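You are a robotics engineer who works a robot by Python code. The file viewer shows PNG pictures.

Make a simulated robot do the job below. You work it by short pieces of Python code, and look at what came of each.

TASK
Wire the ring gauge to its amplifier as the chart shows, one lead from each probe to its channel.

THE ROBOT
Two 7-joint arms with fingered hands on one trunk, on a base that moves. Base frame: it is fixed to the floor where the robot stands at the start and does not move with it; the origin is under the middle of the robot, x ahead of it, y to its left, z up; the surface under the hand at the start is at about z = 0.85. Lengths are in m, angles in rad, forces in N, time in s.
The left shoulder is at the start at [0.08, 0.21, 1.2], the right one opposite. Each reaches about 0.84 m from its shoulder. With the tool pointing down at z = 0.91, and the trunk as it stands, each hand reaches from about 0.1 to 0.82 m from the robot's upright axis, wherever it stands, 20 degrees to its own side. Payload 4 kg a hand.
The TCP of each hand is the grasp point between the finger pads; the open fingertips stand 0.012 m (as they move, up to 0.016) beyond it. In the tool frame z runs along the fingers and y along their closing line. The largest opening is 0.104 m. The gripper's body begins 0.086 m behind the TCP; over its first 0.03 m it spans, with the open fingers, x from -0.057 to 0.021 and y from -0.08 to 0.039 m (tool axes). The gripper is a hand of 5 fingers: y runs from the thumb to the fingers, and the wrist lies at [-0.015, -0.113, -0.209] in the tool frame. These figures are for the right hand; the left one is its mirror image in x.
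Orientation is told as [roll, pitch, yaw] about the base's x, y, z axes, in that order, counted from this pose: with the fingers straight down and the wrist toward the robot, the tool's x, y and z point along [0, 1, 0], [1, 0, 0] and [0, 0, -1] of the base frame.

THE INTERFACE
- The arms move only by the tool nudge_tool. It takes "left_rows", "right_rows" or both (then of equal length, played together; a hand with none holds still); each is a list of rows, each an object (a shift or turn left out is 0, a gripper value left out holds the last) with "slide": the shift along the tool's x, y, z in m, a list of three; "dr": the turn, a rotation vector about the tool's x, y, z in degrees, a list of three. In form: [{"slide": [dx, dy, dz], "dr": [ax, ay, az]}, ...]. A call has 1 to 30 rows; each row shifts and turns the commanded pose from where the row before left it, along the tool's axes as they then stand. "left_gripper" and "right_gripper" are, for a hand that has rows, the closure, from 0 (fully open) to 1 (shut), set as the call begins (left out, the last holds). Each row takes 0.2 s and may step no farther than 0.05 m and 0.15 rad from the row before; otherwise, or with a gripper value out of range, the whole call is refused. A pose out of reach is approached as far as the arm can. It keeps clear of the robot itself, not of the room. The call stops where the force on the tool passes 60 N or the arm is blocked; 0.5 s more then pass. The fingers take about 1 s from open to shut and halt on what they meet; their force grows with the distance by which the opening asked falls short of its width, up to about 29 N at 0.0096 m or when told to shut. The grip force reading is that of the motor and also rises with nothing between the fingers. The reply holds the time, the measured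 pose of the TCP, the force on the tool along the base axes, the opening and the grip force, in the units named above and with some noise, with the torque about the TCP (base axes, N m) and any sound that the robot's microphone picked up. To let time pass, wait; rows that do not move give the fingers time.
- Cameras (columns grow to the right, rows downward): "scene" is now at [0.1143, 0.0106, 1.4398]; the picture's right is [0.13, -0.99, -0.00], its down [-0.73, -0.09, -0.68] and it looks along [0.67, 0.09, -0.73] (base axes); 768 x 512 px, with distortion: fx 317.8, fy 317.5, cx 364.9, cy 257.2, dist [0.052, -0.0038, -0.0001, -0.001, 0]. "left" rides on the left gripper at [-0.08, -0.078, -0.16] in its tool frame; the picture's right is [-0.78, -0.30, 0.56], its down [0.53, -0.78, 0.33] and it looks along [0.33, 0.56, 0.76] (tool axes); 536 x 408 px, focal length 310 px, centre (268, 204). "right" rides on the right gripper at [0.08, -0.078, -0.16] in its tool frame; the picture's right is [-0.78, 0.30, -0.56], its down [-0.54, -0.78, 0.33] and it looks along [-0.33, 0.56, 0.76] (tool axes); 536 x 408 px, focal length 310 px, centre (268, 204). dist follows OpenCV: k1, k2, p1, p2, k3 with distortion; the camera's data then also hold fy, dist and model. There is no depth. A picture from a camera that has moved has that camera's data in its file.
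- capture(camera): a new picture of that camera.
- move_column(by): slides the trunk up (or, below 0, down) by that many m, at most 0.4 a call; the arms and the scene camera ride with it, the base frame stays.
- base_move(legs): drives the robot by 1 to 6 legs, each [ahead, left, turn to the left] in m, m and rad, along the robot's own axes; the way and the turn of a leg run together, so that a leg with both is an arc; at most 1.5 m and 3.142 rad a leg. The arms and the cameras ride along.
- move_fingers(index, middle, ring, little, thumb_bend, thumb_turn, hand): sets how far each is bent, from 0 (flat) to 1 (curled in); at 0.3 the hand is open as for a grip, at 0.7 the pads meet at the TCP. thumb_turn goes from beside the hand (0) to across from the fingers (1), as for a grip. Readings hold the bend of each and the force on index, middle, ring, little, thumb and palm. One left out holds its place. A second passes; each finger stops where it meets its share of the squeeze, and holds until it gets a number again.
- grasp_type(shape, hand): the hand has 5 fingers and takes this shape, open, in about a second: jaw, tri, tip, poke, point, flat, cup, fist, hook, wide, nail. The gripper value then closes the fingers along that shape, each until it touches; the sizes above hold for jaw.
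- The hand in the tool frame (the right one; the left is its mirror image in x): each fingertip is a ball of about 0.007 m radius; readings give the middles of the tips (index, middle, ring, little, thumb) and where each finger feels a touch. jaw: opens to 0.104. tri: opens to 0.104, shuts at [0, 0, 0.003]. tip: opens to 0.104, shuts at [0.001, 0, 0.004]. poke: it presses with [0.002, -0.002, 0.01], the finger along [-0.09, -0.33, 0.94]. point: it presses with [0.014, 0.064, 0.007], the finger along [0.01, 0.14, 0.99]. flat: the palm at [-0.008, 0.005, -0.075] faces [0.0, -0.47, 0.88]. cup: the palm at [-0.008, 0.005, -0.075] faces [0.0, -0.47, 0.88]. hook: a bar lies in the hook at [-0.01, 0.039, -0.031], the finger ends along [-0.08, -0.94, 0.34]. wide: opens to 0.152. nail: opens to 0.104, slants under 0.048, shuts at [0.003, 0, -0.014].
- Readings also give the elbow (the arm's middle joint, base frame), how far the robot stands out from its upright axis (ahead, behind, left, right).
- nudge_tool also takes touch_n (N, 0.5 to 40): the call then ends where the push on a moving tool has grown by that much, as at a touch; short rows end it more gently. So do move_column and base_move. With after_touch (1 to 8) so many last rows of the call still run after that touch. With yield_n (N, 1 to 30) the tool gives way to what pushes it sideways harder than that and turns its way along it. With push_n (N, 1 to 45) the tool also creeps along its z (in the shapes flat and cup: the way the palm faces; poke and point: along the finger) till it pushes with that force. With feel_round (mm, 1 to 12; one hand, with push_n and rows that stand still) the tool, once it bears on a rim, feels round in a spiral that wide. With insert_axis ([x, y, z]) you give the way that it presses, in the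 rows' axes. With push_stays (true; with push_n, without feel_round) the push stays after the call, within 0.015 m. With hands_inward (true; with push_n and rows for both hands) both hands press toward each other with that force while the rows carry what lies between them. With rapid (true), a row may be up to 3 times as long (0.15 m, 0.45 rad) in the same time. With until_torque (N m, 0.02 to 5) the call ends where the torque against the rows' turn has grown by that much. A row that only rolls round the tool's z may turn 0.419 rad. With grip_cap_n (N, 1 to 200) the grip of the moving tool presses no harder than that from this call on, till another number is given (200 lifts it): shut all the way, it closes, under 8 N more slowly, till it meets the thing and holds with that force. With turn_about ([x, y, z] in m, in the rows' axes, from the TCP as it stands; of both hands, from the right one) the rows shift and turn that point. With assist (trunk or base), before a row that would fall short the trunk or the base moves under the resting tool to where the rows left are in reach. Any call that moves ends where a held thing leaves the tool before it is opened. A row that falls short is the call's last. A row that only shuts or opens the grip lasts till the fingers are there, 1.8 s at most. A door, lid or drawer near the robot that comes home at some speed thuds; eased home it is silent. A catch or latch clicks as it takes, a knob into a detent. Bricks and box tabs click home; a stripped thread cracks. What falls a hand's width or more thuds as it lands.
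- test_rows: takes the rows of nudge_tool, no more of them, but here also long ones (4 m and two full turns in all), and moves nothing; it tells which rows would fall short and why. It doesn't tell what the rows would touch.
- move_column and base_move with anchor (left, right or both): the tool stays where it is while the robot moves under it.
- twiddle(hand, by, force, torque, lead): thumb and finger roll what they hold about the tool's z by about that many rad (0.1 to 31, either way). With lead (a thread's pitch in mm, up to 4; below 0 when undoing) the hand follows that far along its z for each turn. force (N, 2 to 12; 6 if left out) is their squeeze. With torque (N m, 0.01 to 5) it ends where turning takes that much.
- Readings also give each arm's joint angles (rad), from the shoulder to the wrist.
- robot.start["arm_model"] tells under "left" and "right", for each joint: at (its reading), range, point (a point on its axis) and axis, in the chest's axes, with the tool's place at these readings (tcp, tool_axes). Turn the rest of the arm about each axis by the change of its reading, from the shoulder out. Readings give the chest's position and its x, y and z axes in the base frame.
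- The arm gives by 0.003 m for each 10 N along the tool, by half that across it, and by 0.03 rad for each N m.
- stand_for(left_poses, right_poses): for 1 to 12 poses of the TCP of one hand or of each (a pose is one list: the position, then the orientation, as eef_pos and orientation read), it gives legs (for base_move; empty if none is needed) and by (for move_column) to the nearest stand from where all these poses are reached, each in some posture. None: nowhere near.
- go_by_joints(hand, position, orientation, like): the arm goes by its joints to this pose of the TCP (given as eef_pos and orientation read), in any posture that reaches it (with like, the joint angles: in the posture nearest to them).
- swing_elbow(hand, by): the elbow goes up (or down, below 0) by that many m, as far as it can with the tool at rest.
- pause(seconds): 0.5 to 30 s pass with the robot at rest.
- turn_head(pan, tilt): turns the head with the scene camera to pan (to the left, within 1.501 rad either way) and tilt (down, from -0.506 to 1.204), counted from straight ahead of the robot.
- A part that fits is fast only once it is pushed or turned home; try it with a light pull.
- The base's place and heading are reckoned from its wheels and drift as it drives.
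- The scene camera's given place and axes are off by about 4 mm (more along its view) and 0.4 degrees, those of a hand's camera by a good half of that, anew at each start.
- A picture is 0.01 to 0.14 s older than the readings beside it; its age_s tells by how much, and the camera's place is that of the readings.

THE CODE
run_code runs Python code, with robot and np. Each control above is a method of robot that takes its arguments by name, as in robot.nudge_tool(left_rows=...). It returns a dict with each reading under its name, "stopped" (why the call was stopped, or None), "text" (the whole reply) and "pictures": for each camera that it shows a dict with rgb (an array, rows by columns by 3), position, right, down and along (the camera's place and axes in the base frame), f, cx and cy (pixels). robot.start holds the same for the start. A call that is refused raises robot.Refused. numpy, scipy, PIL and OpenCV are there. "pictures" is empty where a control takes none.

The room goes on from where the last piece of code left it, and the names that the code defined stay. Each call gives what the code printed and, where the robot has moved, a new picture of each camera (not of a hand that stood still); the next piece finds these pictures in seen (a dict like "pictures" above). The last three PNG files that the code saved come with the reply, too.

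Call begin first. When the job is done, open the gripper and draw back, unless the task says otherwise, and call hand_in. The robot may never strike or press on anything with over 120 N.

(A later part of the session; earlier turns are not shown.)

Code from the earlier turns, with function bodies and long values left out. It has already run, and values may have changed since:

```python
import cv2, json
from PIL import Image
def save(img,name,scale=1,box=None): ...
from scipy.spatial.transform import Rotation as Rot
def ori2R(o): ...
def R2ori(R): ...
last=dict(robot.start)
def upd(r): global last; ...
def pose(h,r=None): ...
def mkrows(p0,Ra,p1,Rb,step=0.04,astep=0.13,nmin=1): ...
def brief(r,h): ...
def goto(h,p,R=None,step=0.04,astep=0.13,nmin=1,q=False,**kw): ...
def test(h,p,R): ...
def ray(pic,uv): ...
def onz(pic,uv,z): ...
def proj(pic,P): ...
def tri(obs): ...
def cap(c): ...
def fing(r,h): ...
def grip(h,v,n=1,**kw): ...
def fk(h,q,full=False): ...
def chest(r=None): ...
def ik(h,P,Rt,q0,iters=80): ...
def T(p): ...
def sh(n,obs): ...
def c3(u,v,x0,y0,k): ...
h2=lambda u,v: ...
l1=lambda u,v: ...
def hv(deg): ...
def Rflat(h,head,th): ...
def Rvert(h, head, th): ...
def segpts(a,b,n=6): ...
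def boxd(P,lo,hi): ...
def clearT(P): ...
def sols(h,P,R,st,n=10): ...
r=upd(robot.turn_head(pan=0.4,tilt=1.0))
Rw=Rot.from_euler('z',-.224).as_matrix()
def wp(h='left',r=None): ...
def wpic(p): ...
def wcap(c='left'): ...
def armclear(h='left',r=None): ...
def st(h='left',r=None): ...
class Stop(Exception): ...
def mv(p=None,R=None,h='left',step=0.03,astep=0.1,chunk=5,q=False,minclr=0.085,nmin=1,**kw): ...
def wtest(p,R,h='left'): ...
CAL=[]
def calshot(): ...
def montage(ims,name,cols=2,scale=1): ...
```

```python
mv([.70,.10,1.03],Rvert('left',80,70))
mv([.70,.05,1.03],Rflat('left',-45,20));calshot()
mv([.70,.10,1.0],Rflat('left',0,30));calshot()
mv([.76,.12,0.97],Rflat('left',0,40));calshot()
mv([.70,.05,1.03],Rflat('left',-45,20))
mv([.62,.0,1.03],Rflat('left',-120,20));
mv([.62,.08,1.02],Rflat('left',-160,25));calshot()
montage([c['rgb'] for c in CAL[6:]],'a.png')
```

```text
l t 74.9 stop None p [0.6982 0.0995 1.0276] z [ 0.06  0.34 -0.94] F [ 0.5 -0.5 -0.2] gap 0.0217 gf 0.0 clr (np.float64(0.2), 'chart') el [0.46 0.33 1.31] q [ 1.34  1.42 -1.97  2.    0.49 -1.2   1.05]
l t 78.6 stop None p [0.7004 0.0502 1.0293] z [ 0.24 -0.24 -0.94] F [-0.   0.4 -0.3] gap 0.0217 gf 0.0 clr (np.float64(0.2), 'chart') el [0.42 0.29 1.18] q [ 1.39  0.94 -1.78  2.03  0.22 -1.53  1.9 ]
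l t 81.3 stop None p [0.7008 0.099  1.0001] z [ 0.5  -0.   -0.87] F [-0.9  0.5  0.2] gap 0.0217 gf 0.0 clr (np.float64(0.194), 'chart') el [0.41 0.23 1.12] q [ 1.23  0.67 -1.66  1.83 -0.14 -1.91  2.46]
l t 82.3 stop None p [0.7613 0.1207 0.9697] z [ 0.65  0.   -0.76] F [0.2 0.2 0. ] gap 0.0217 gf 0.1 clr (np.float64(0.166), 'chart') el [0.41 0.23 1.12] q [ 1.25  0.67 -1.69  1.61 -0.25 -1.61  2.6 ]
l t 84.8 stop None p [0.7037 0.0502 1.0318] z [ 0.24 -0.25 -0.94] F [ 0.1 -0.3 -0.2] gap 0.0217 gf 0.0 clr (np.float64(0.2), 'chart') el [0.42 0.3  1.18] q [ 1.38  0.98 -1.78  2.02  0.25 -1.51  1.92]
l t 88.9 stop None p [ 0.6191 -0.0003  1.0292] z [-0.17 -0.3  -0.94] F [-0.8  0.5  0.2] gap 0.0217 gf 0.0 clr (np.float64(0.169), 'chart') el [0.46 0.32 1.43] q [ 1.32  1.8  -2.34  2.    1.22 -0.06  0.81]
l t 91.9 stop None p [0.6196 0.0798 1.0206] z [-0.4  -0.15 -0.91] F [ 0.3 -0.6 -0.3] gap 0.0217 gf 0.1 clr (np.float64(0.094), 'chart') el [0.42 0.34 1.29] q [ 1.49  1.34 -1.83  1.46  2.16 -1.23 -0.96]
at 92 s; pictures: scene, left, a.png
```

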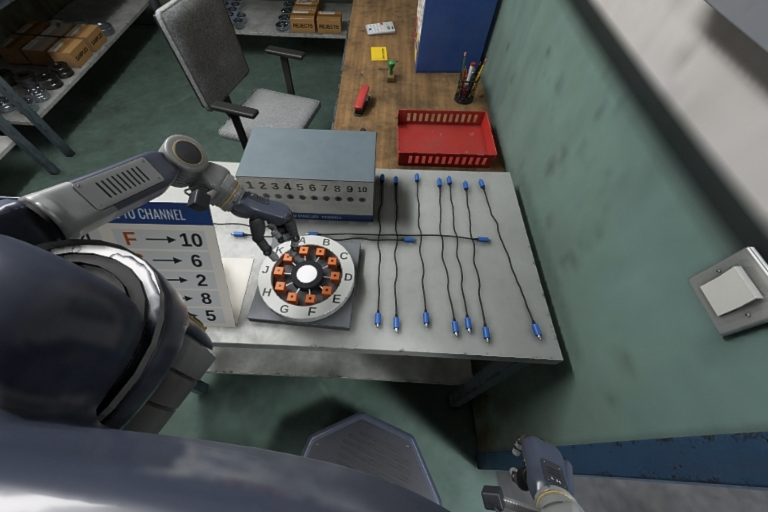

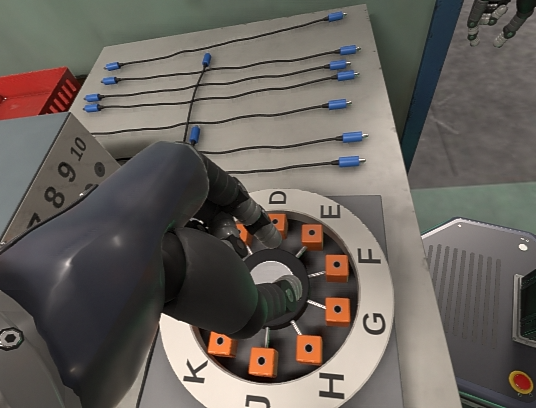

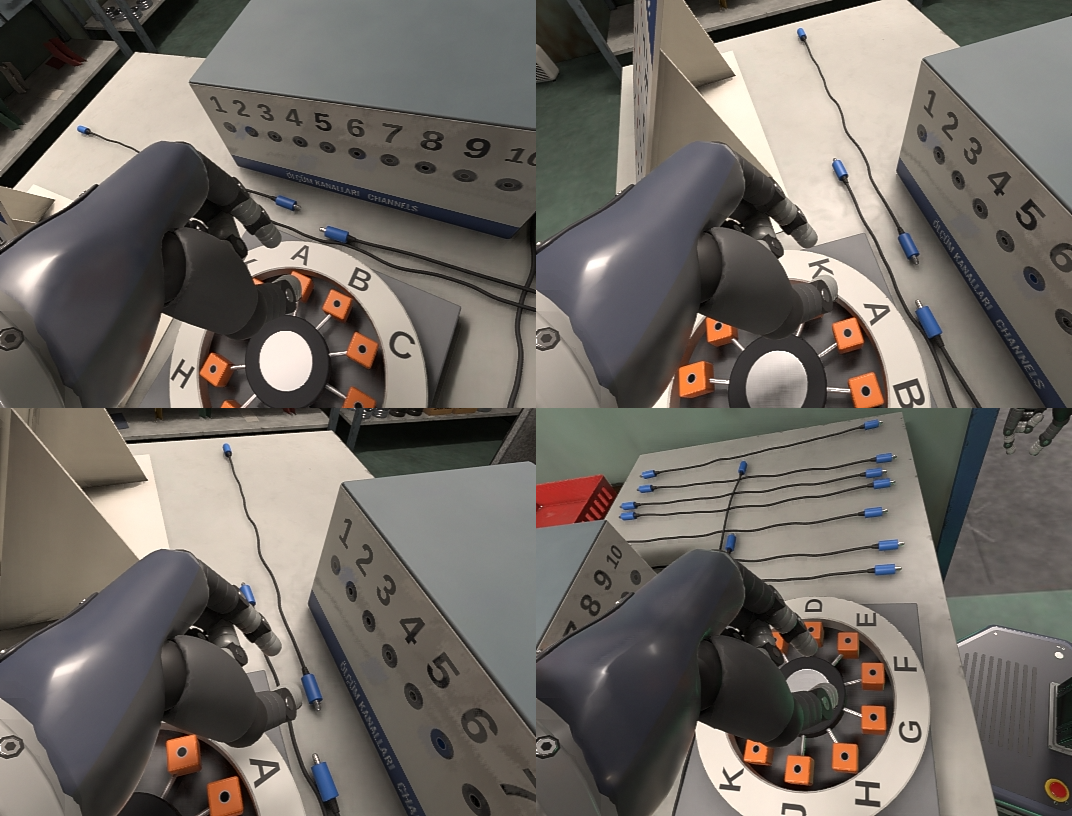

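```python
from scipy.optimize import least_squares
from scipy import ndimage as ndi
def projN(pic,P):
    v=np.asarray(P)-pic['position'];d=v@pic['along']
    x=v@pic['right']/d;y=v@pic['down']/d
    if 'dist' in pic:
        k1,k2,p1,p2,k3=pic['dist'];r2=x*x+y*y;c=1+k1*r2+k2*r2*r2
        x,y=x*c+2*p1*x*y+p2*(r2+2*x*x),y*c+p1*(r2+2*y*y)+2*p2*x*y
    return np.stack([x*pic['f']+pic['cx'],y*pic.get('fy',pic['f'])+pic['cy']],-1)
def rect(pic,P,e1,e2,half,res,half2=None):
    n=int(half/res);g=np.arange(-n,n+1)*res;n2=int((half2 or half)/res);g2=np.arange(-n2,n2+1)*res
    G=np.array(P)+g[None,:,None]*np.array(e1)+g2[:,None,None]*np.array(e2)
    uv=projN(pic,G).astype(np.float32)
    return cv2.remap(pic['rgb'],uv[...,0],uv[...,1],cv2.INTER_CUBIC),G
def findcirc(pic,P,kind,half=0.02):
    e1,e2=((0,-1,0),(-1,0,0)) if kind=='p' else ((0,-1,0),(0,0,-1))
    res=0.00025
    uv=projN(pic,P)
    if not(10<uv[0]<pic['rgb'].shape[1]-10 and 10<uv[1]<pic['rgb'].shape[0]-10) or (P-pic['position'])@pic['along']<0.05: return None
    im,G=rect(pic,P,e1,e2,half,res);im=im.astype(np.float32)
    if kind=='p':
        f=np.clip((im[...,0]-im[...,2])/(im.sum(2)+30)*3,0,1);r0=0.0036;w=0.002
    else:
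        f=np.log(im.mean(2)+10);r0=0.0085;w=0.002
    n=int((r0+w)/res)+1;yy,xx=np.mgrid[-n:n+1,-n:n+1]*res;rr=np.hypot(xx,yy)
    t=np.where(rr<r0+w,np.clip((rr-r0)/w*2,-1,1),0)*(rr>(r0-w));m=((rr<r0+w)&(rr>r0-w))
    t=(t-t[m].mean())*m
    c=cv2.matchTemplate(f.astype(np.float32),t.astype(np.float32),cv2.TM_CCOEFF_NORMED,mask=m.astype(np.float32))
    c=np.nan_to_num(c,nan=0,posinf=0,neginf=0);j,i=np.unravel_index(c.argmax(),c.shape)
    return projN(pic,G[j+n,i+n]),c.max(),G[j+n,i+n]
LET='ABCDEFGHJK'
def model(x):
    cx,cy,cz,rad,a0,sx,sy,sz,pit,yaw=x[:10];M={}
    for k,l in enumerate(LET):
        a=a0-k*np.pi/5;M[l]=np.array([cx+rad*np.cos(a),cy+rad*np.sin(a),cz])
    for k in range(1,11):
        d=(5.5-k)*pit;M[k]=np.array([sx-d*np.sin(yaw),sy+d*np.cos(yaw),sz])
    return M
x0=np.array([.645,.051,.899,.0705,np.radians(14),.849,.070,.948,.0325,0])
def corr(pic,c):
    q=dict(pic);Rc=np.array([pic['right'],pic['down'],pic['along']]).T
    q['position']=pic['position']+Rc@c[:3];Rn=Rc@Rot.from_rotvec(c[3:6]).as_matrix()
    q['right'],q['down'],q['along']=Rn.T;q['f']=pic['f']*(1+c[6]);return q
cc=np.zeros(7);xm=x0.copy()
for it,(half,thr) in enumerate([(0.02,0.8),(0.014,0.8)]):
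    M=model(xm);obs=[]
    for i,pic in enumerate(CAL):
        for k,P in M.items():
            f=findcirc(corr(pic,cc),P,'p' if isinstance(k,str) else 's',half)
            if f and f[1]>thr: obs.append((i,k,f[0]))
    def resid(v):
        M=model(v[:10]);ps=[corr(p,v[10:]) for p in CAL]
        return np.concatenate([projN(ps[i],M[k])-uv for i,k,uv in obs]+[v[-1:]*300])
    so=least_squares(resid,np.r_[xm,cc],loss='cauchy',f_scale=1.0,x_scale=0.001);xm=so.x[:10];cc=so.x[10:]
    e=so.fun[:-1].reshape(-1,2);print(len(obs),xm,cc,np.median(np.linalg.norm(e,axis=1)))
for i in range(len(CAL)):
    print(i,[(k,np.round(ee,1).tolist()) for (ii,k,uv),ee in zip(obs,e) if ii==i])
```

```text
104 [ 0.648   0.0538  0.8954  0.0704  0.2567  0.8516  0.0702  0.9446  0.0321 -0.0037] [-0.0015  0.0016  0.0036 -0.0019  0.0017  0.0034 -0.002 ] 0.6560202033819258
104 [ 0.648   0.0538  0.8954  0.0703  0.2573  0.8515  0.0702  0.9446  0.0321 -0.004 ] [-0.0013  0.0017  0.0037 -0.0019  0.0013  0.003  -0.0026] 0.6320868029276714
0 [('A', [-0.3, 0.0]), ('B', [-0.2, -0.1]), ('C', [-0.1, -0.2]), ('D', [-0.0, -0.0]), ('E', [0.2, -0.1]), ('F', [0.0, -0.0]), ('G', [-0.2, 0.1]), ('H', [-0.3, 0.4]), (6, [-0.1, 0.1]), (7, [-0.1, -0.1]), (8, [-0.2, -0.2]), (9, [0.2, -0.1]), (10, [0.2, -0.1])]
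1 [('C', [-0.4, 0.5]), ('D', [-0.3, 0.1]), ('K', [-0.5, 1.1]), (7, [-0.3, 0.7]), (8, [-0.1, 0.8]), (9, [-0.1, 0.8]), (10, [-0.2, 0.9])]
2 [('A', [0.0, 0.6]), ('B', [0.3, 0.5]), ('C', [0.6, 0.3]), ('D', [0.5, 0.1]), ('E', [1.2, 0.5]), ('F', [1.1, 0.6]), ('G', [0.6, 0.7]), ('H', [0.2, 1.0]), ('J', [-0.0, 1.0]), ('K', [-0.1, 0.7]), (4, [-0.3, 0.4]), (5, [-0.3, 0.5]), (6, [0.1, 0.3]), (7, [0.4, 0.2]), (8, [0.5, 0.0]), (9, [0.2, 0.2]), (10, [0.6, 0.1])]
3 [('A', [-0.4, -0.3]), ('B', [-0.6, 0.1]), ('C', [-0.9, 0.2]), ('H', [-0.3, -1.8]), ('J', [-0.2, -1.0]), ('K', [-0.4, -0.4]), (3, [-0.2, 0.0]), (4, [-0.0, 0.2]), (5, [-0.2, 0.0]), (6, [-0.2, 0.3]), (7, [-0.2, 0.0])]
4 [('A', [0.8, -0.2]), ('B', [0.8, -0.1]), ('C', [0.7, 0.1]), ('D', [1.1, -0.0]), ('J', [1.0, -0.8]), ('K', [0.9, -0.4]), (3, [0.3, -1.0]), (6, [0.6, -0.7]), (7, [0.4, -0.7]), (8, [0.2, -0.5]), (9, [0.2, -0.5]), (10, [0.3, -0.5])]
5 [('A', [-1.1, 2.5]), ('K', [-1.1, 1.7]), (1, [-0.5, 0.0]), (2, [-0.2, 0.2]), (3, [-0.5, 0.3]), (4, [-0.5, 0.6]), (5, [0.0, 0.6]), (6, [0.0, 0.6])]
6 [('B', [-0.4, -1.5]), ('C', [-0.1, -1.9]), ('H', [-0.3, -1.2]), (1, [0.2, -0.4]), (2, [0.2, -0.4]), (3, [0.4, -0.5]), (4, [0.0, -0.6]), (5, [0.1, -0.4]), (6, [0.2, -0.4]), (7, [0.3, -0.4]), (8, [0.1, -0.6]), (9, [0.0, -0.8]), (10, [-0.3, -0.7])]
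7 [('A', [0.6, -1.3]), ('B', [0.9, -1.7]), ('G', [1.0, -1.1]), (1, [0.0, -0.0]), (2, [0.0, -0.0]), (3, [0.4, 0.2]), (4, [0.2, -0.3]), (5, [0.2, -0.7]), (6, [0.4, -0.8])]
8 [('A', [0.3, 0.6]), ('K', [-0.1, 0.7]), (1, [-0.5, 1.5]), (2, [-0.7, 1.5]), (3, [-0.3, 2.0]), (4, [-0.5, 1.5]), (5, [-0.3, 1.7]), (6, [-0.0, 1.5])]
9 [('F', [-0.6, -1.5]), ('G', [-0.7, -1.8]), ('H', [-0.3, -1.7]), ('J', [-0.2, -1.4]), ('K', [-0.4, -1.0]), (10, [-0.7, -1.2])]
at 92 s; pictures: none, as the robot has not moved
```

```python
M=model(xm)
def wcap(c='left'):
    p=wpic(cap(c));return corr(p,cc) if c=='left' else p
def wseen(c='left'):
    p=wpic(seen[c]);return corr(p,cc) if c=='left' else p
from PIL import ImageDraw
def topview(pic,X0,X1,Y0,Y1,res,z=0.855,name='t.png',grid=0.05,marks=()):
    xs=np.arange(X1,X0,-res);ys=np.arange(Y1,Y0,-res)
    G=np.stack([xs[:,None]+0*ys[None],ys[None]+0*xs[:,None],np.full((len(xs),len(ys)),z)],-1)
    uv=projN(pic,G).astype(np.float32);uv[((G-pic['position'])@pic['along'])<0.01]=-9
    im=Image.fromarray(cv2.remap(pic['rgb'],uv[...,0],uv[...,1],cv2.INTER_CUBIC));d=ImageDraw.Draw(im)
    for x in np.arange(np.ceil(X0/grid)*grid,X1,grid):
        v=(X1-x)/res;d.line([(0,v),(8,v)],fill=(255,255,0));d.text((10,v-5),'%.2f'%x,fill=(255,255,0))
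        for y in np.arange(np.ceil(Y0/grid)*grid,Y1,grid):
            u=(Y1-y)/res;d.ellipse([u-1,v-1,u+1,v+1],fill=(255,255,0))
    for y in np.arange(np.ceil(Y0/grid)*grid,Y1,grid):
        u=(Y1-y)/res;d.text((u-12,2),'%.2f'%y,fill=(255,255,0))
    for m in marks:
        u=(Y1-m[1])/res;v=(X1-m[0])/res;d.ellipse([u-2,v-2,u+2,v+2],fill=(255,0,0))
    if name: im.save(name)
    return np.array(im)
mv([.62,-.03,1.05],Rflat('left',-120,20))
mv([.72,-.16,1.0],Rflat('left',-90,20))
Pa=wcap()
topview(Pa,.65,.95,-.48,-.05,0.0004,name='a.png')
topview(corr(CAL[7],cc),.74,.87,0.0,.32,0.0003,name='b.png');
```

```text
l t 94.4 stop None p [ 0.6203 -0.0301  1.0492] z [-0.17 -0.3  -0.94] F [ 0.1 -0.4 -0.9] gap 0.0217 gf 0.0 clr (np.float64(0.197), 'chart') el [0.44 0.34 1.37] q [ 1.42  1.59 -2.08  2.04  1.23 -0.4   0.7 ]
l t 96.7 stop None p [ 0.7217 -0.1606  1.0009] z [-0.   -0.34 -0.94] F [-0.3 -0.1  0.5] gap 0.0217 gf 0.1 clr (np.float64(0.16), 'chart') el [0.53 0.22 1.2 ] q [ 0.86  1.03 -1.73  1.69  0.43 -1.04  1.54]
at 97 s; pictures: scene, left, a.png, b.png
```

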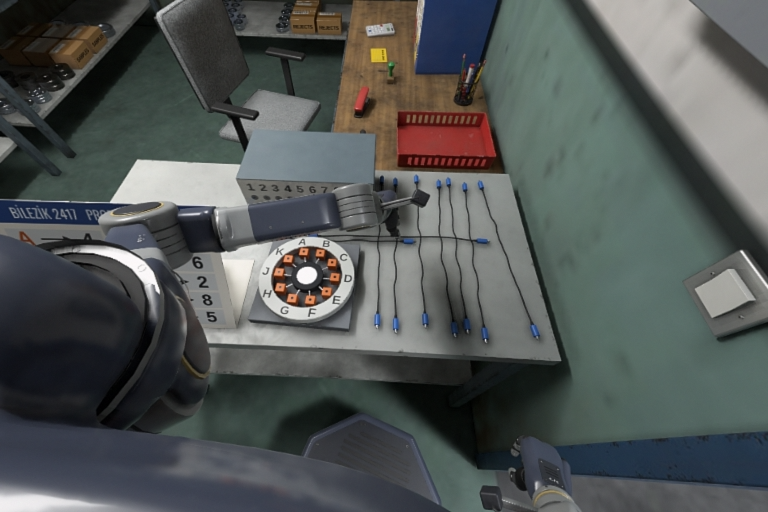

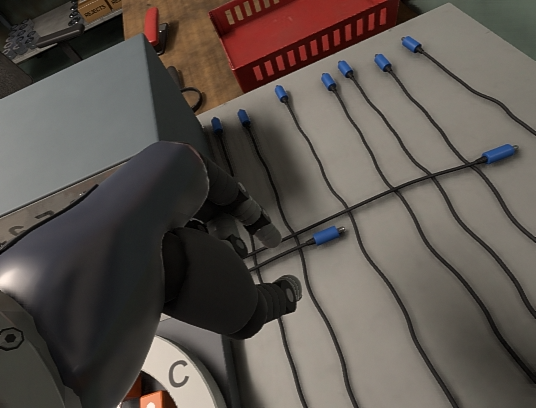

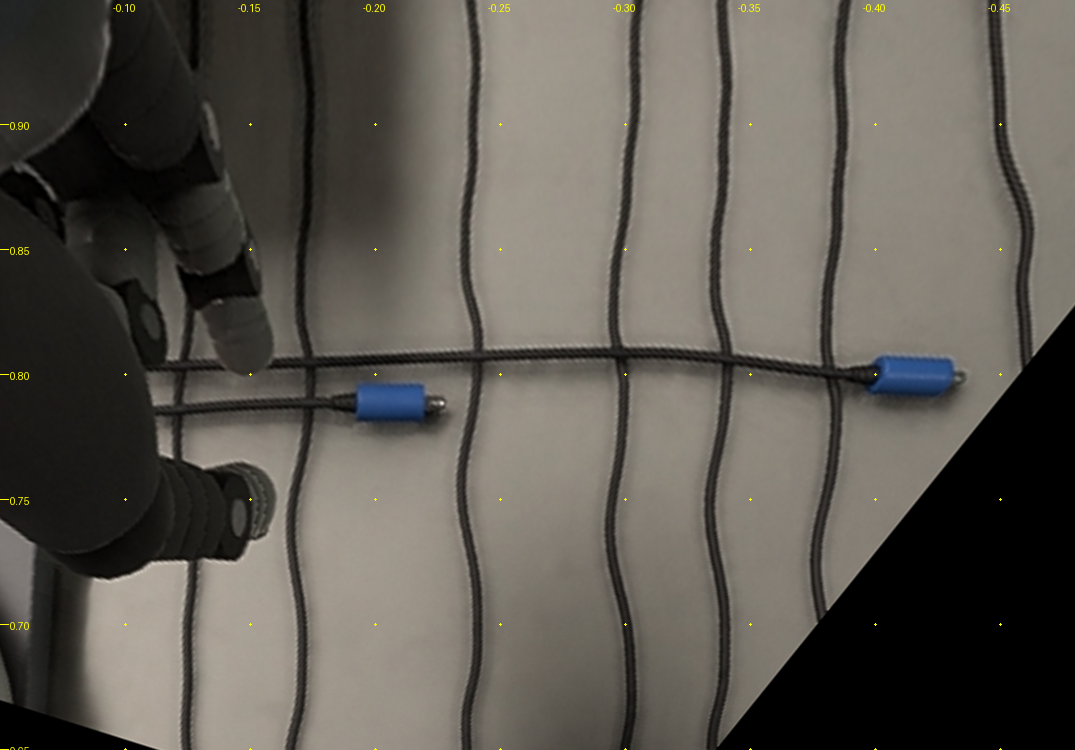

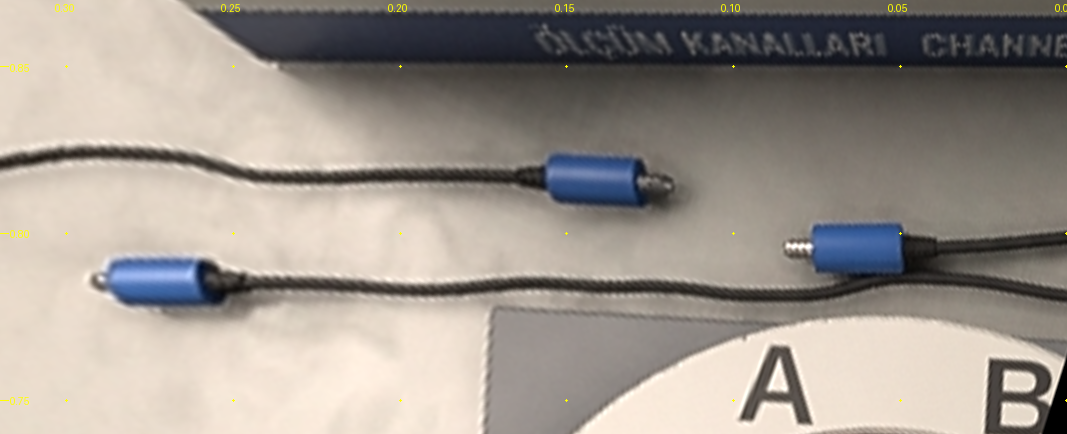

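```python
def bluemask(rgb,k=4):
    im=cv2.resize(rgb,None,fx=k,fy=k,interpolation=cv2.INTER_CUBIC).astype(np.float32)
    b=(im[...,2]-im[...,0])/(im[...,2]+im[...,0]+25)
    return (b>0.2)&(im[...,2]>50)
def blob(pic,P,k=4,rad=0.03):
    uv=projN(pic,P);dist=(np.array(P)-pic['position'])@pic['along'];w=int(rad/dist*pic['f'])+6
    x0,y0=max(0,int(uv[0])-w),max(0,int(uv[1])-w)
    sub=pic['rgb'][y0:int(uv[1])+w,x0:int(uv[0])+w]
    if sub.size==0 or min(sub.shape[:2])<5: return None
    m=ndi.binary_opening(bluemask(sub,k),iterations=2);lab,n=ndi.label(m)
    best=None
    for j in range(1,n+1):
        yy,xx=np.nonzero(lab==j)
        if len(xx)<k*k*15: continue
        pts=np.c_[(xx+.5)/k-.5+x0,(yy+.5)/k-.5+y0];d=np.linalg.norm(pts.mean(0)-uv)
        if best is None or d<best[0]: best=(d,pts)
    if best is None: return None
    return cv2.convexHull(best[1].astype(np.float32))[:,0]
ANG=np.linspace(0,2*np.pi,48,endpoint=False);ND=np.c_[np.cos(ANG),np.sin(ANG)]
def cylpts(c,a,r,L):
    u=np.cross(a,[0.3,0.5,0.81]);u/=np.linalg.norm(u);v=np.cross(a,u)
    C=r*(ND[:,:1]*u+ND[:,1:]*v);return np.vstack([c+a*L/2+C,c-a*L/2+C])
def supp(p): return (p@ND.T).max(0)
CC=[corr(p,cc) for p in CAL]
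for P0,hd in [([.816,.141,.855],-90),([.796,.063,.855],90),([.787,.272,.855],90)]:
    ob=[]
    for i,pic in enumerate(CC):
        uv=projN(pic,P0)
        if 20<uv[0]<516 and 20<uv[1]<388:
            b=blob(pic,np.array(P0))
            if b is not None and np.linalg.norm(b.mean(0)-uv)<5: ob.append((i,pic,supp(b)))
    f=lambda v:np.concatenate([supp(projN(pic,cylpts(v[:3],hv(v[3]),v[4],v[5])))-sp for i,pic,sp in ob])
    so=least_squares(f,np.r_[P0,hd,.007,.026],loss='cauchy',f_scale=0.7,x_scale=[.001]*3+[2,.001,.001])
    print([o[0] for o in ob],so.x,np.round(np.abs(so.fun).reshape(len(ob),-1).mean(1),2))
save(CAL[7]['rgb'],'a.png',6,(340,215,440,365))
```

```text
[2, 3, 4, 5, 6, 7, 8] [  0.8164   0.142    0.8553 -93.3501   0.0058   0.0237] [0.62 2.25 0.99 1.13 0.33 0.44 0.67]
[0, 1, 2, 6, 7, 8] [ 0.7954  0.0625  0.8573 91.3281  0.0058  0.0247] [3.6  1.42 1.39 0.35 0.54 0.91]
[2, 3, 5, 7, 8] [ 0.7859  0.2721  0.8553 90.834   0.0057  0.0208] [2.73 0.56 1.51 0.38 1.38]
at 97 s; pictures: a.png
```

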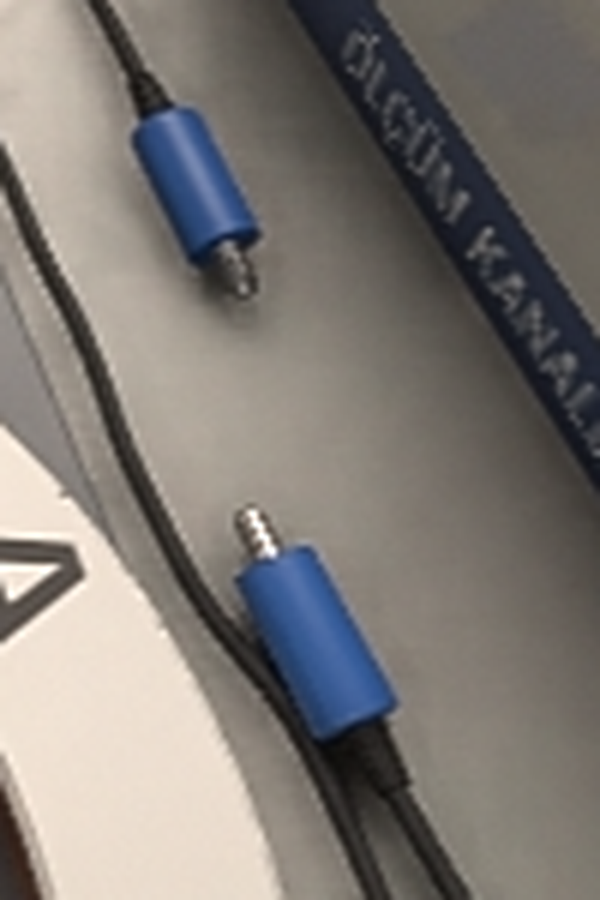

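```python
def bluemask(rgb,k=4):
    im=cv2.resize(rgb,None,fx=k,fy=k,interpolation=cv2.INTER_CUBIC).astype(np.float32)
    b=(im[...,2]-im[...,0])/(im[...,2]+im[...,0]+25)
    return (b>0.13)&(im[...,2]>32)
for P0,hd,idx in [([.816,.141,.855],-90,[2,6,7,8]),([.796,.063,.855],90,[6,7,8])]:
    ob=[(i,CC[i],supp(blob(CC[i],np.array(P0)))) for i in idx]
    f=lambda v:np.concatenate([supp(projN(pic,cylpts(v[:3],hv(v[3]),v[4],v[5])))-sp for i,pic,sp in ob])
    so=least_squares(f,np.r_[P0,hd,.007,.026],loss='cauchy',f_scale=0.7,x_scale=[.001]*3+[2,.001,.001])
    print([o[0] for o in ob],so.x,np.round(np.abs(so.fun).reshape(len(ob),-1).mean(1),2))
PR,PL,PIN,ZT=0.0067,0.026,0.011,0.855
def overlay(pic,c,a,name=None,k=6,w=45,extra=()):
    uv=projN(pic,c);x0,y0=int(uv[0])-w,int(uv[1])-w
    im=Image.fromarray(pic['rgb']).crop((x0,y0,x0+2*w,y0+2*w)).resize((2*w*k,2*w*k),Image.BICUBIC);d=ImageDraw.Draw(im)
    tf=lambda p:(projN(pic,p)-[x0,y0]+.5)*k-.5
    for u,v in cv2.convexHull(tf(cylpts(c,a,PR,PL)).astype(np.float32))[:,0]: d.ellipse([u-1,v-1,u+1,v+1],fill=(255,255,0))
    for P,col in [(c+a*(PL/2+PIN),(255,0,0)),(c+a*PL/2,(255,0,255)),(c-a*(PL/2+.01),(0,255,255))]+[(e,(0,255,0)) for e in extra]:
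        u,v=tf(np.array(P));d.ellipse([u-2,v-2,u+2,v+2],fill=col)
    if name: im.save(name)
    return np.array(im)
def fitflat(pic,P0,hd,z=None):
    z=z or ZT
    b=blob(pic,np.array([P0[0],P0[1],z]));sp=supp(b);c0=onz(pic,b.mean(0),z)
    f=lambda v:supp(projN(pic,cylpts(np.array([v[0],v[1],z]),hv(v[2]),PR,PL)))-sp
    so=min([least_squares(f,np.r_[c0[:2],hd+d],loss='cauchy',f_scale=0.7,x_scale=[.001,.001,2]) for d in (-25,0,25)],key=lambda s:s.cost)
    return np.array([so.x[0],so.x[1],z]),so.x[2],np.abs(so.fun).mean()
c,hd,e=fitflat(Pa,[.8,-.414],-90);print(c,hd,e)
PZ=0.0033
def pinchpose(c,hd,th,back=0.002,h='left'):
    R=Rflat(h,hd,th);return c-hv(hd)*back-R[:,2]*PZ,R
grip('left',0.68)
p,R=pinchpose(c,hd,40)
print(wtest(p,R))
mv(p+[0,0,.10],R);mv(p+[0,0,.04],R)
Pb=wcap();c,hd,e=fitflat(Pb,c,hd);print(c,hd,e)
overlay(Pb,c,hv(hd),'a.png');
```

```text
[2, 6, 7, 8] [  0.8165   0.1418   0.8557 -94.0479   0.0062   0.0255] [0.4  0.35 0.63 0.43]
[6, 7, 8] [ 0.7982  0.0638  0.848  88.7085  0.0066  0.0264] [0.3  0.52 0.32]
[ 0.7994 -0.4136  0.855 ] -92.74476569132953 0.192434956177837
left hand would fall short: row 3 (row 3: the arm is stretched; short by 0.02 m and 0.017 rad; the last pose is in reach with the trunk moved by -0.15 m; with assist the robot looks for a place from which the rows are in reach)
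l t 101.0 stop None p [ 0.7979 -0.4109  0.959 ] z [-0.03 -0.64 -0.76] F [0.8 0.  0.1] gap 0.0348 gf 0.0 clr (np.float64(0.24), 'amp') el [ 0.56 -0.    1.2 ] q [-0.02  1.04 -1.4   0.63  0.52 -0.41  1.67]
l t 102.2 stop None p [ 0.8011 -0.4106  0.9   ] z [-0.04 -0.64 -0.76] F [ 0.4 -0.1  0.5] gap 0.0348 gf 0.1 clr (np.float64(0.201), 'table') el [ 0.53 -0.04  1.19] q [-0.2   1.   -1.37  0.28  0.74 -0.18  1.48]
[ 0.8076 -0.4137  0.855 ] -92.32476704362004 4.6540406229000615
at 102 s; pictures: scene, left, a.png
```

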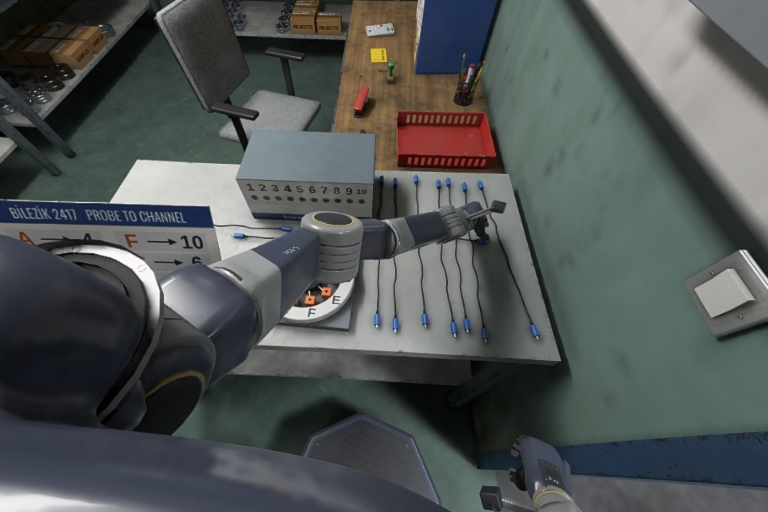

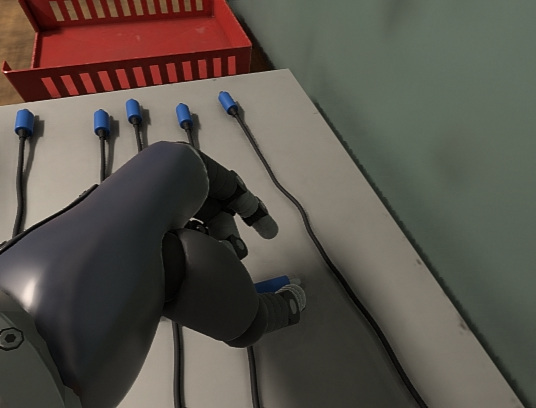

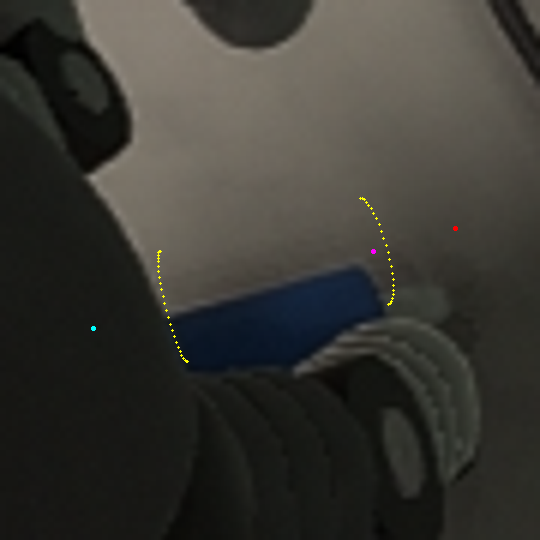

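```python
c,hd=np.array([.7994,-.4136,.855]),-92.7
mv(wp()[0]-hv(hd)*0.04+[0,0,.01])
r=upd(robot.move_column(by=-0.10,anchor='left'));st()
Pb=wcap();c,hd,e=fitflat(Pb,c,hd);print(c,hd,e)
overlay(Pb,c,hv(hd),'a.png');
p,R=pinchpose(c,hd,40);print(wtest(p,R))
```

```text
l t 103.1 stop None p [ 0.8024 -0.37    0.9109] z [-0.03 -0.64 -0.76] F [-0.1 -0.9  0.2] gap 0.0348 gf 0.0 clr (np.float64(0.197), 'amp') el [0.55 0.01 1.18] q [ 0.05  0.95 -1.42  0.6   0.5  -0.28  1.63]
l t 105.1 stop None p [ 0.802  -0.3699  0.9108] z [-0.03 -0.64 -0.76] F [-0.1  1.   0.6] gap 0.0348 gf 0.0 clr (np.float64(0.177), 'chart') el [0.57 0.05 1.11] q [ 0.22  1.08 -1.45  0.94  0.58 -0.55  1.61]
[ 0.7969 -0.4117  0.855 ] -92.14019306940698 0.4185714023231945
every row is in reach
at 105 s; pictures: scene, right, left, a.png
```

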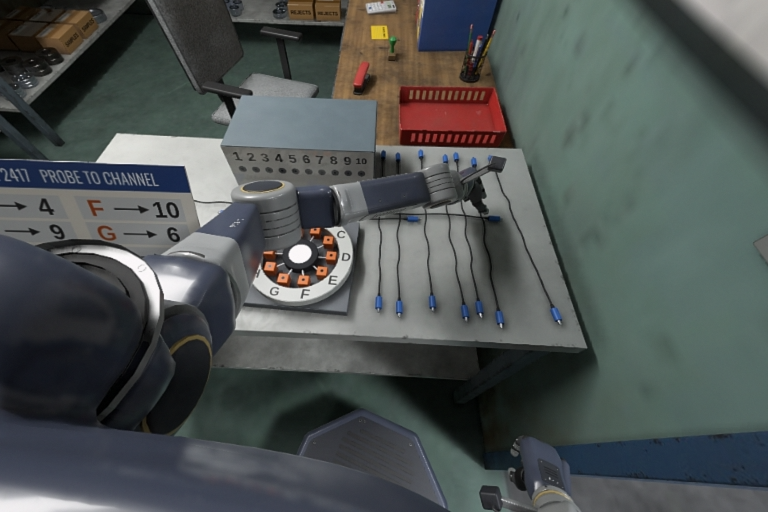

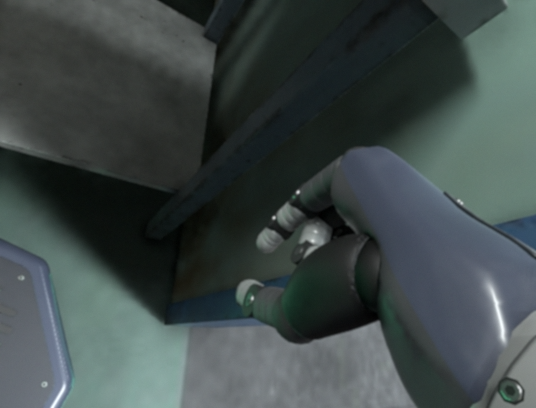

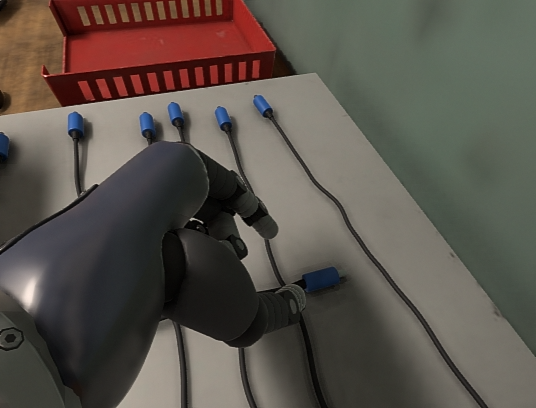

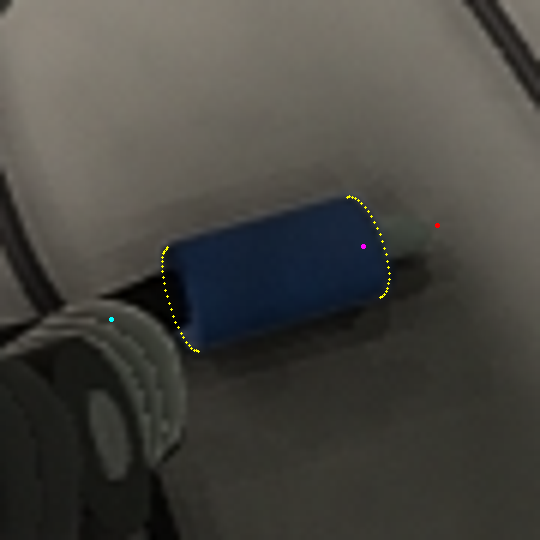

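```python
mv(p+[0,0,.02],R)
r=mv(p+[0,0,-.012],R,step=0.004,chunk=30,touch_n=2.0)
print(r['text'][:1100])
print('pinch pt',wp()[0]+wp()[1][:,2]*PZ)
```

```text
l t 106.1 stop None p [ 0.7973 -0.4056  0.8791] z [-0.02 -0.64 -0.77] F [ 1.4 -0.4 -0.4] gap 0.0349 gf 0.0 clr (np.float64(0.179), 'table') el [0.56 0.01 1.1 ] q [ 0.03  1.05 -1.4   0.72  0.51 -0.47  1.68]
l t 107.9 stop stopped in row 6 (left hand): the force on the tool changed by as much as was asked; the commanded pose now lies on the row's line, as far along as the tool got p [ 0.7964 -0.4086  0.8613] z [-0.02 -0.64 -0.77] F [-0.2  0.   0.1] gap 0.0351 gf 0.1 clr (np.float64(0.162), 'table') el [0.55 0.   1.1 ] q [-0.01  1.03 -1.38  0.65  0.49 -0.42  1.68]
clock: 107.9
left_eef_pos: [0.8673, -0.2215, 0.8613]
left_orientation: [-0.698, -0.002, 0.187]
left_contact_force: [-0.2, 0.0, 0.1]
left_moment: [-0.05, 0.03, 0.0]
left_finger_gap: 0.0351
left_gripper_force: 0.1
left_shape: tip
left_bend: [0.57, 0.93, 0.95, 0.96, 0.57, 1.0]
left_finger forces: [0.0, 0.0, 0.1, 0.0, 0.2, 0.0]
left_fingertips: [[-0.0004, 0.0234, 0.0042], [0.0091, -0.0034, -0.0472], [0.025, -0.0075, -0.0556], [0.0374, -0.0078, -0.0623], [-0.0004, -0.0244, 0.0031]]
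left_joint angles: [-0.007, 1.026, -1.381, 0.654, 0.492, -0.424, 1.679]
left_elbow: [0.5407, 0.1233, 1.0981]
right_eef_pos: [0.368, -0.3289, 0.7207]
right_orientation: [-0.003, 0.005, -0.126]
right_contact_force: [0.4, -0.8, -0.8]
right_moment: [-0.03, -0.03, -0.02]
right_finger_gap: 0.0169
right_gripper_force: 0.0
right_shape: tip
right_bend: [0.61, 0.93, 0.95, 0.96, 0.64, 1.0]
right_finger forces: [0.1, 0.0, 0.0, 0.1, 0.0, 0.1]
right_fingertips: [[-0.0012, 0.0167, 0.0038], [-0.0099, -0.0035, -0.0467], [-0.0256, -0.0067, -0.0551], [-0.0358, -0.0078, -0.062], [0.0002, -0.0175, 0.0027]]
right_joint angles: [0.20
pinch pt [ 0.7964 -0.4107  0.8588]
at 108 s; pictures: scene, left
```

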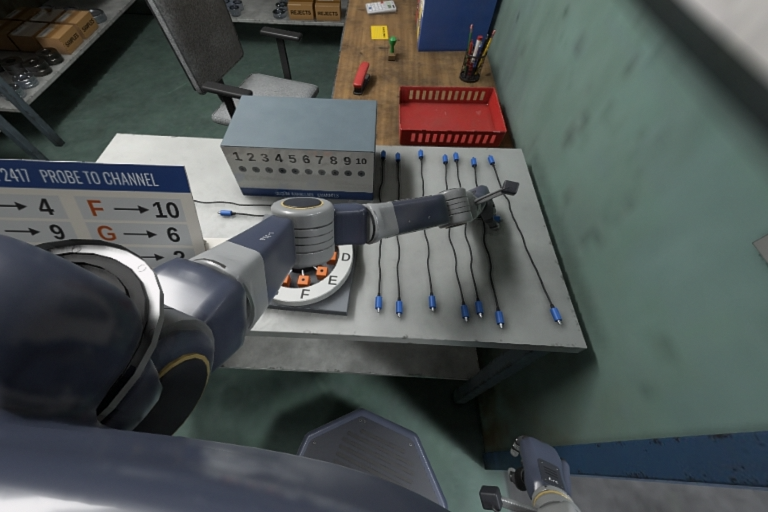

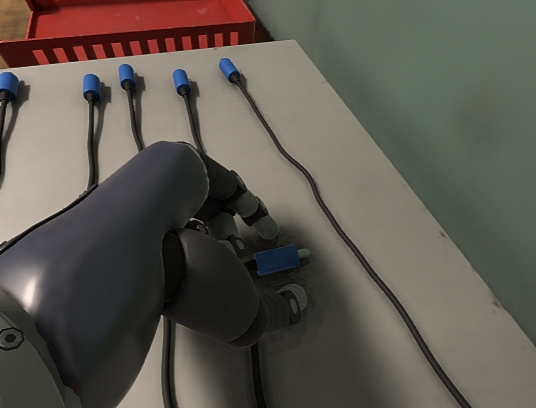

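```python
def rel(d,h='left',n=1,still=0,**kw):
    R=wp(h)[1];rows=[{'slide':(R.T@np.array(d)/n).tolist()}]*n+[{}]*still
    return upd(robot.nudge_tool(**{h+'_rows':rows},**kw))
def touchinfo(r,h='left'):
    print('  pp',wp(h,r)[0]+wp(h,r)[1][:,2]*PZ,'F',np.round(Rw@r[h+'_contact_force'],1),'M',np.round(Rw@r[h+'_moment'],2),'ff',r[h+'_finger forces'],'gap',r[h+'_finger_gap'],{k:v for k,v in r.items() if k not in robot.start and k!='pictures'})
for i in range(3):
    r=rel([0,0,-.001],still=2);touchinfo(r)
```

```text
pp [ 0.7953 -0.4105  0.8596] F [0.  0.2 2.8] M [-0.    0.11 -0.02] ff [0.2, 0.0, 0.0, 0.1, 2.7, 0.0] gap 0.0354 {'left_mean force': [0.31, -0.12, 2.41], 'left_touch': [None, None, None, None, [0.0049, -0.0256, 0.0114]], 'right_mean force': [-0.04, -0.15, -0.16], "left joints allow a turn about the tool's z of": [0.873, -0.873]}
  pp [ 0.7962 -0.4111  0.8592] F [0.7 0.  6.1] M [-0.01  0.05  0.03] ff [1.9, 0.0, 0.1, 0.1, 3.5, 0.1] gap 0.0321 {'left_mean force': [-0.27, -0.01, 3.82], 'left_touch': [[0.0055, 0.0233, 0.0109], None, None, None, [0.0041, -0.0266, 0.0107]], 'right_mean force': [-0.02, -0.38, 0.24], "left joints allow a turn about the tool's z of": [0.873, -0.873]}
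  pp [ 0.7969 -0.4116  0.8599] F [0.2 1.6 5.8] M [-0.01  0.18  0.01] ff [0.1, 0.0, 0.0, 0.0, 6.5, 0.0] gap 0.0376 {'left_mean force': [0.66, 0.59, 7.39], 'left_touch': [None, None, None, None, [0.0043, -0.0283, 0.011]], 'right_mean force': [0.11, 0.11, 0.16], "left joints allow a turn about the tool's z of": [0.873, -0.873]}
at 111 s; pictures: scene
```

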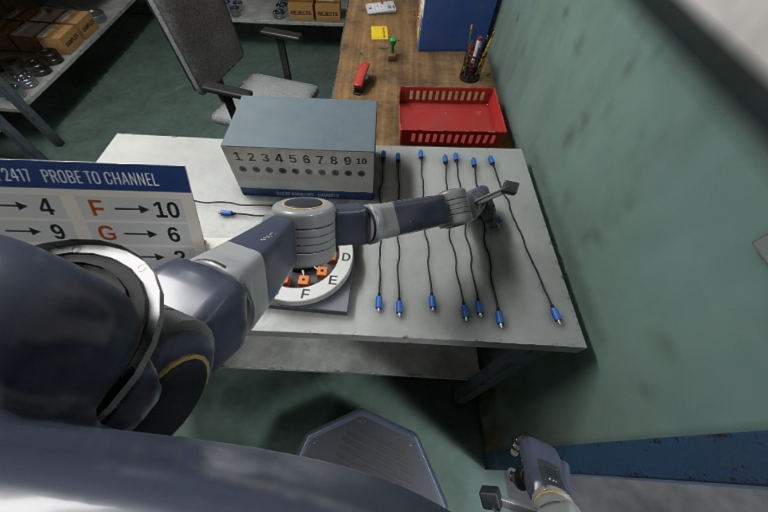

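```python
r=rel([0,0,.0028],still=2);touchinfo(r)
r=grip('left',1.0,grip_cap_n=15);touchinfo(r);fing(r,'left');print(r['left_gripper_force'])
Pc=wcap()
r=rel([0,0,.024],n=4,still=2);touchinfo(r);fing(r,'left')
Pd=wcap()
montage([Pc['rgb'][190:330,200:360],Pd['rgb'][190:330,200:360]],'a.png',2,4)
```

```text
pp [ 0.7958 -0.4121  0.8592] F [-0.4 -0.6  3.2] M [-0.02  0.13  0.01] ff [0.0, 0.1, 0.0, 0.1, 3.6, 0.1] gap 0.0326 {'left_mean force': [0.71, -1.19, 3.95], 'left_touch': [None, None, None, None, [0.0053, -0.027, 0.0112]], 'right_mean force': [0.15, 0.04, -0.08], "left joints allow a turn about the tool's z of": [0.873, -0.873]}
  pp [ 0.7957 -0.4107  0.859 ] F [0.3 0.1 2.3] M [ 0.01  0.07 -0.01] ff [2.7, 0.0, 0.1, 0.0, 4.6, 0.0] gap 0.0055 {'left_mean force': [-0.63, 0.12, 3.17], 'left_touch': [[-0.0004, 0.0042, 0.0048], None, None, None, [0.0013, -0.0142, 0.0094]], 'right_mean force': [0.34, -0.11, 0.02], "left joints allow a turn about the tool's z of": [0.873, -0.873]}
tip gap 0.0055 bend [0.66, 0.93, 0.95, 0.96, 0.65, 1.0] ff [2.7, 0.0, 0.1, 0.0, 4.6, 0.0] 
   tips [[-0.0004, 0.0085, 0.0057], [0.0083, -0.0034, -0.048], [0.025, -0.0075, -0.0556], [0.0358, -0.0083, -0.0626], [-0.001, -0.0155, 0.0036]]
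10.2
  pp [ 0.7972 -0.4107  0.8806] F [-0.2  0.1 -0.2] M [ 0.    0.01 -0.01] ff [6.6, 0.1, 0.1, 0.0, 6.1, 0.0] gap 0.0047 {'left_mean force': [-0.13, 0.3, -0.12], 'left_touch': [[0.0004, 0.003, 0.0052], None, None, None, [-0.0001, -0.0105, 0.0054]], 'right_mean force': [0.29, -0.2, -0.25], "left joints allow a turn about the tool's z of": [1.047, -0.873]}
tip gap 0.0047 bend [0.67, 1.0, 1.0, 1.0, 0.65, 1.0] ff [6.6, 0.1, 0.1, 0.0, 6.1, 0.0] 
   tips [[-0.0003, 0.0079, 0.0052], [0.0089, -0.002, -0.058], [0.0248, -0.0048, -0.0653], [0.0375, -0.006, -0.0691], [-0.001, -0.0148, 0.0031]]
at 114 s; pictures: scene, left, a.png
```

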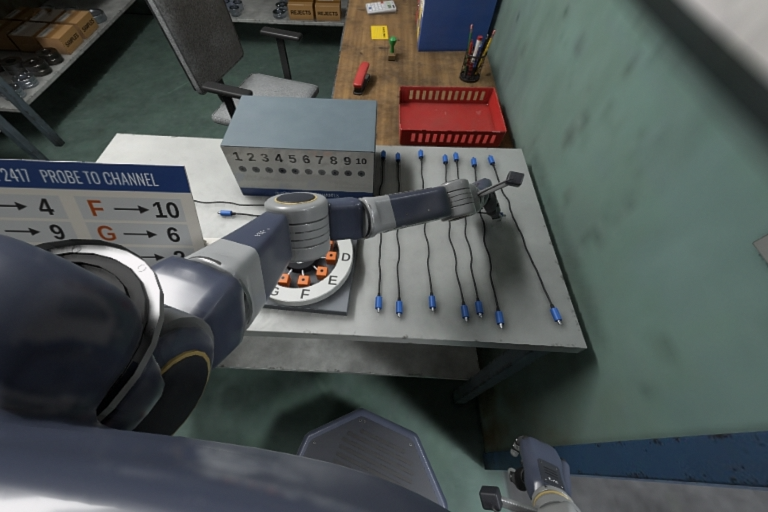

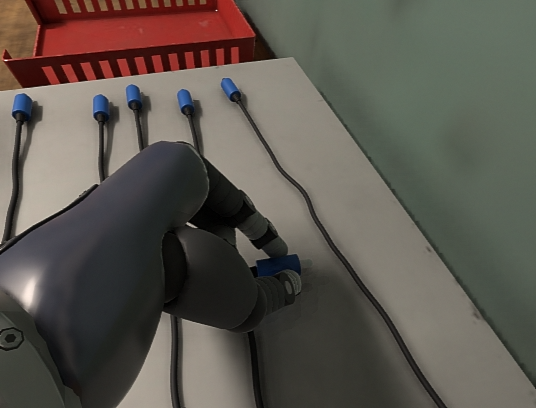

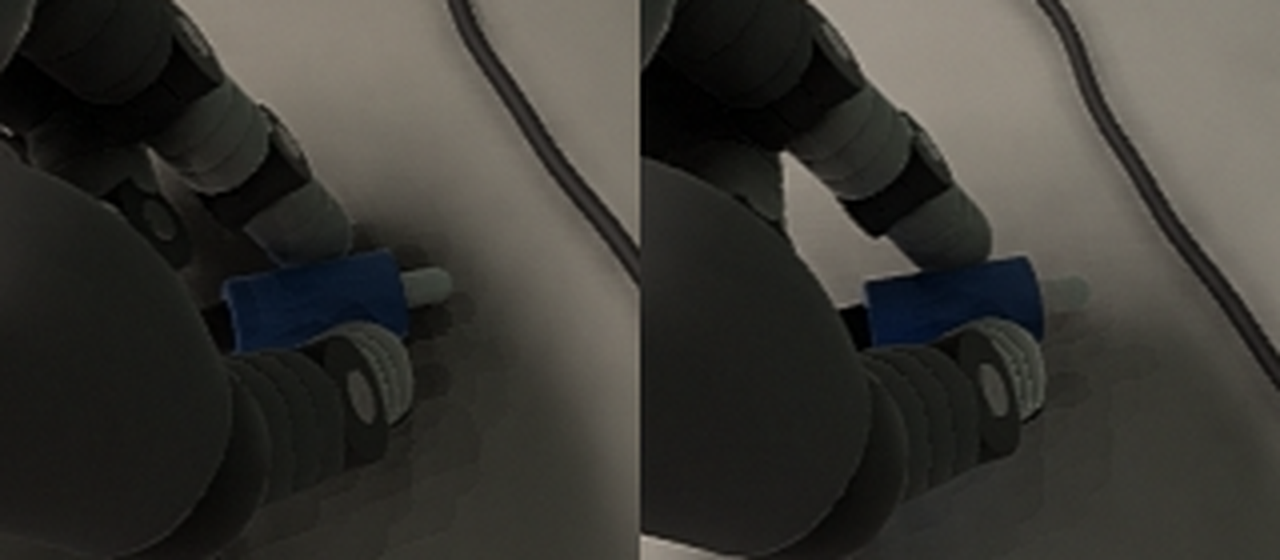

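```python
r=grip('left',1.0,n=3,grip_cap_n=26);touchinfo(r)
def toolpic(pic,h='left',r=None):
    return pic
# nominal left camera in the tool frame (averaged), with the fitted correction
def camtool(n=6):
    Ps=[];Rs=[]
    for i in range(n):
        rr=robot.capture(camera='left');pic=rr['pictures']['left']
        rr=rr if 'left_eef_pos' in rr else last
        p,R=pose('left',rr);Ps.append(R.T@(pic['position']-p));Rs.append(R.T@np.array([pic['right'],pic['down'],pic['along']]).T)
    print(np.std(Ps,0),list(rr.keys())[:5])
    Rm=Rot.from_matrix(np.array(Rs)).mean().as_matrix()
    return dict(position=np.mean(Ps,0),right=Rm[:,0],down=Rm[:,1],along=Rm[:,2],f=pic['f'],cx=pic['cx'],cy=pic['cy'])
CT0=camtool();print(CT0)
CT=corr(CT0,cc)
def inhand(th0,rgb=None,r=None,name='ih.png',pr=True):
    r=r or last
    pic=dict(CT);pic['rgb']=rgb if rgb is not None else cap('left')['rgb']
    t=r.get('left_touch');tips=np.array(r['left_fingertips'])
    m=(np.array(t[0])+np.array(t[4]))/2 if t and t[0] and t[4] else (tips[0]+tips[4])/2+[0,0,.001]
    b=blob(pic,m);sp=supp(b);use=ND[:,1]<0.15
    def un(v):
        th,ay=np.radians(v[3]),np.radians(v[4])
        return v[:3],np.array([-np.cos(th)*np.cos(ay),np.sin(ay),np.sin(th)*np.cos(ay)])
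    def f(v):
        c,a=un(v);d=m-c;d=d-a*(d@a)
        return np.r_[(supp(projN(pic,cylpts(c,a,PR,PL)))-sp)[use]*0.7,d/0.001,(v[3]-th0)/12,v[4]/2.5]
    so=least_squares(f,np.r_[m,th0,0],loss='soft_l1',x_scale=[.001]*3+[2,2]);c,a=un(so.x)
    if pr: print('inhand c',c,'th %.1f ay %.1f'%tuple(so.x[3:]),'m',m,'ahead %.4f'%((c-m)@a),'res %.2f'%np.abs(so.fun[:use.sum()]).mean(),'tip',c+a*(PL/2+PIN))
    overlay(pic,c,a,name,k=8,w=36,extra=[m])
    return c,a
c_,a_=inhand(40,name='a.png')
mv([.77,-.30,1.05],Rflat('left',-90,45))
mv([.75,-.15,1.22],Rflat('left',-90,55))
touchinfo(last);c_,a_=inhand(40,name='b.png')
```

```text
pp [ 0.7971 -0.4108  0.8805] F [-0.3 -0.5 -0.4] M [-0.   -0.01 -0.02] ff [11.5, 0.0, 0.0, 0.0, 10.5, 0.1] gap 0.0034 {'left_mean force': [0.05, 0.02, -0.02], 'left_touch': [[0.0005, 0.0033, 0.0053], None, None, None, [0.0003, -0.0091, 0.0056]], 'right_mean force': [-0.18, -0.09, 0.07], "left joints allow a turn about the tool's z of": [1.047, -0.873]}
[0. 0. 0.] ['stopped', 'text', 'clock', 'left_eef_pos', 'left_orientation']
{'position': array([-0.0809, -0.0791, -0.1602]), 'right': array([-0.7759, -0.2961,  0.557 ]), 'down': array([ 0.5346, -0.7775,  0.3313]), 'along': array([0.335 , 0.5549, 0.7615]), 'f': 310.5, 'cx': 268.0, 'cy': 204.0}
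inhand c [ 0.004  -0.0032  0.0265] th -59.7 ay -0.6 m [ 0.0004 -0.0029  0.0054] ahead -0.0200 res 1.06 tip [-0.008  -0.0035  0.0057]
l t 116.8 stop stopped in row 5 (left hand): the held thing left the tool; the commanded pose is now the measured one p [ 0.7878 -0.3664  0.9503] z [-0.02 -0.67 -0.74] F [0.1 0.1 0.1] gap 0.0002 gf 17.3 clr (np.float64(0.16), 'chart') el [0.57 0.07 1.11] q [ 0.28  1.06 -1.38  1.11  0.5  -0.68  1.66]
Traceback (most recent call last):
  File "code24", line 34, in <module>
    mv([.77,-.30,1.05],Rflat('left',-90,45))
    ~~^^^^^^^^^^^^^^^^^^^^^^^^^^^^^^^^^^^^^^
  File "code13", line 36, in mv
    raise Stop(r['stopped'])
Stop: stopped in row 5 (left hand): the held thing left the tool; the commanded pose is now the measured one
at 117 s; pictures: scene, left, a.png
```

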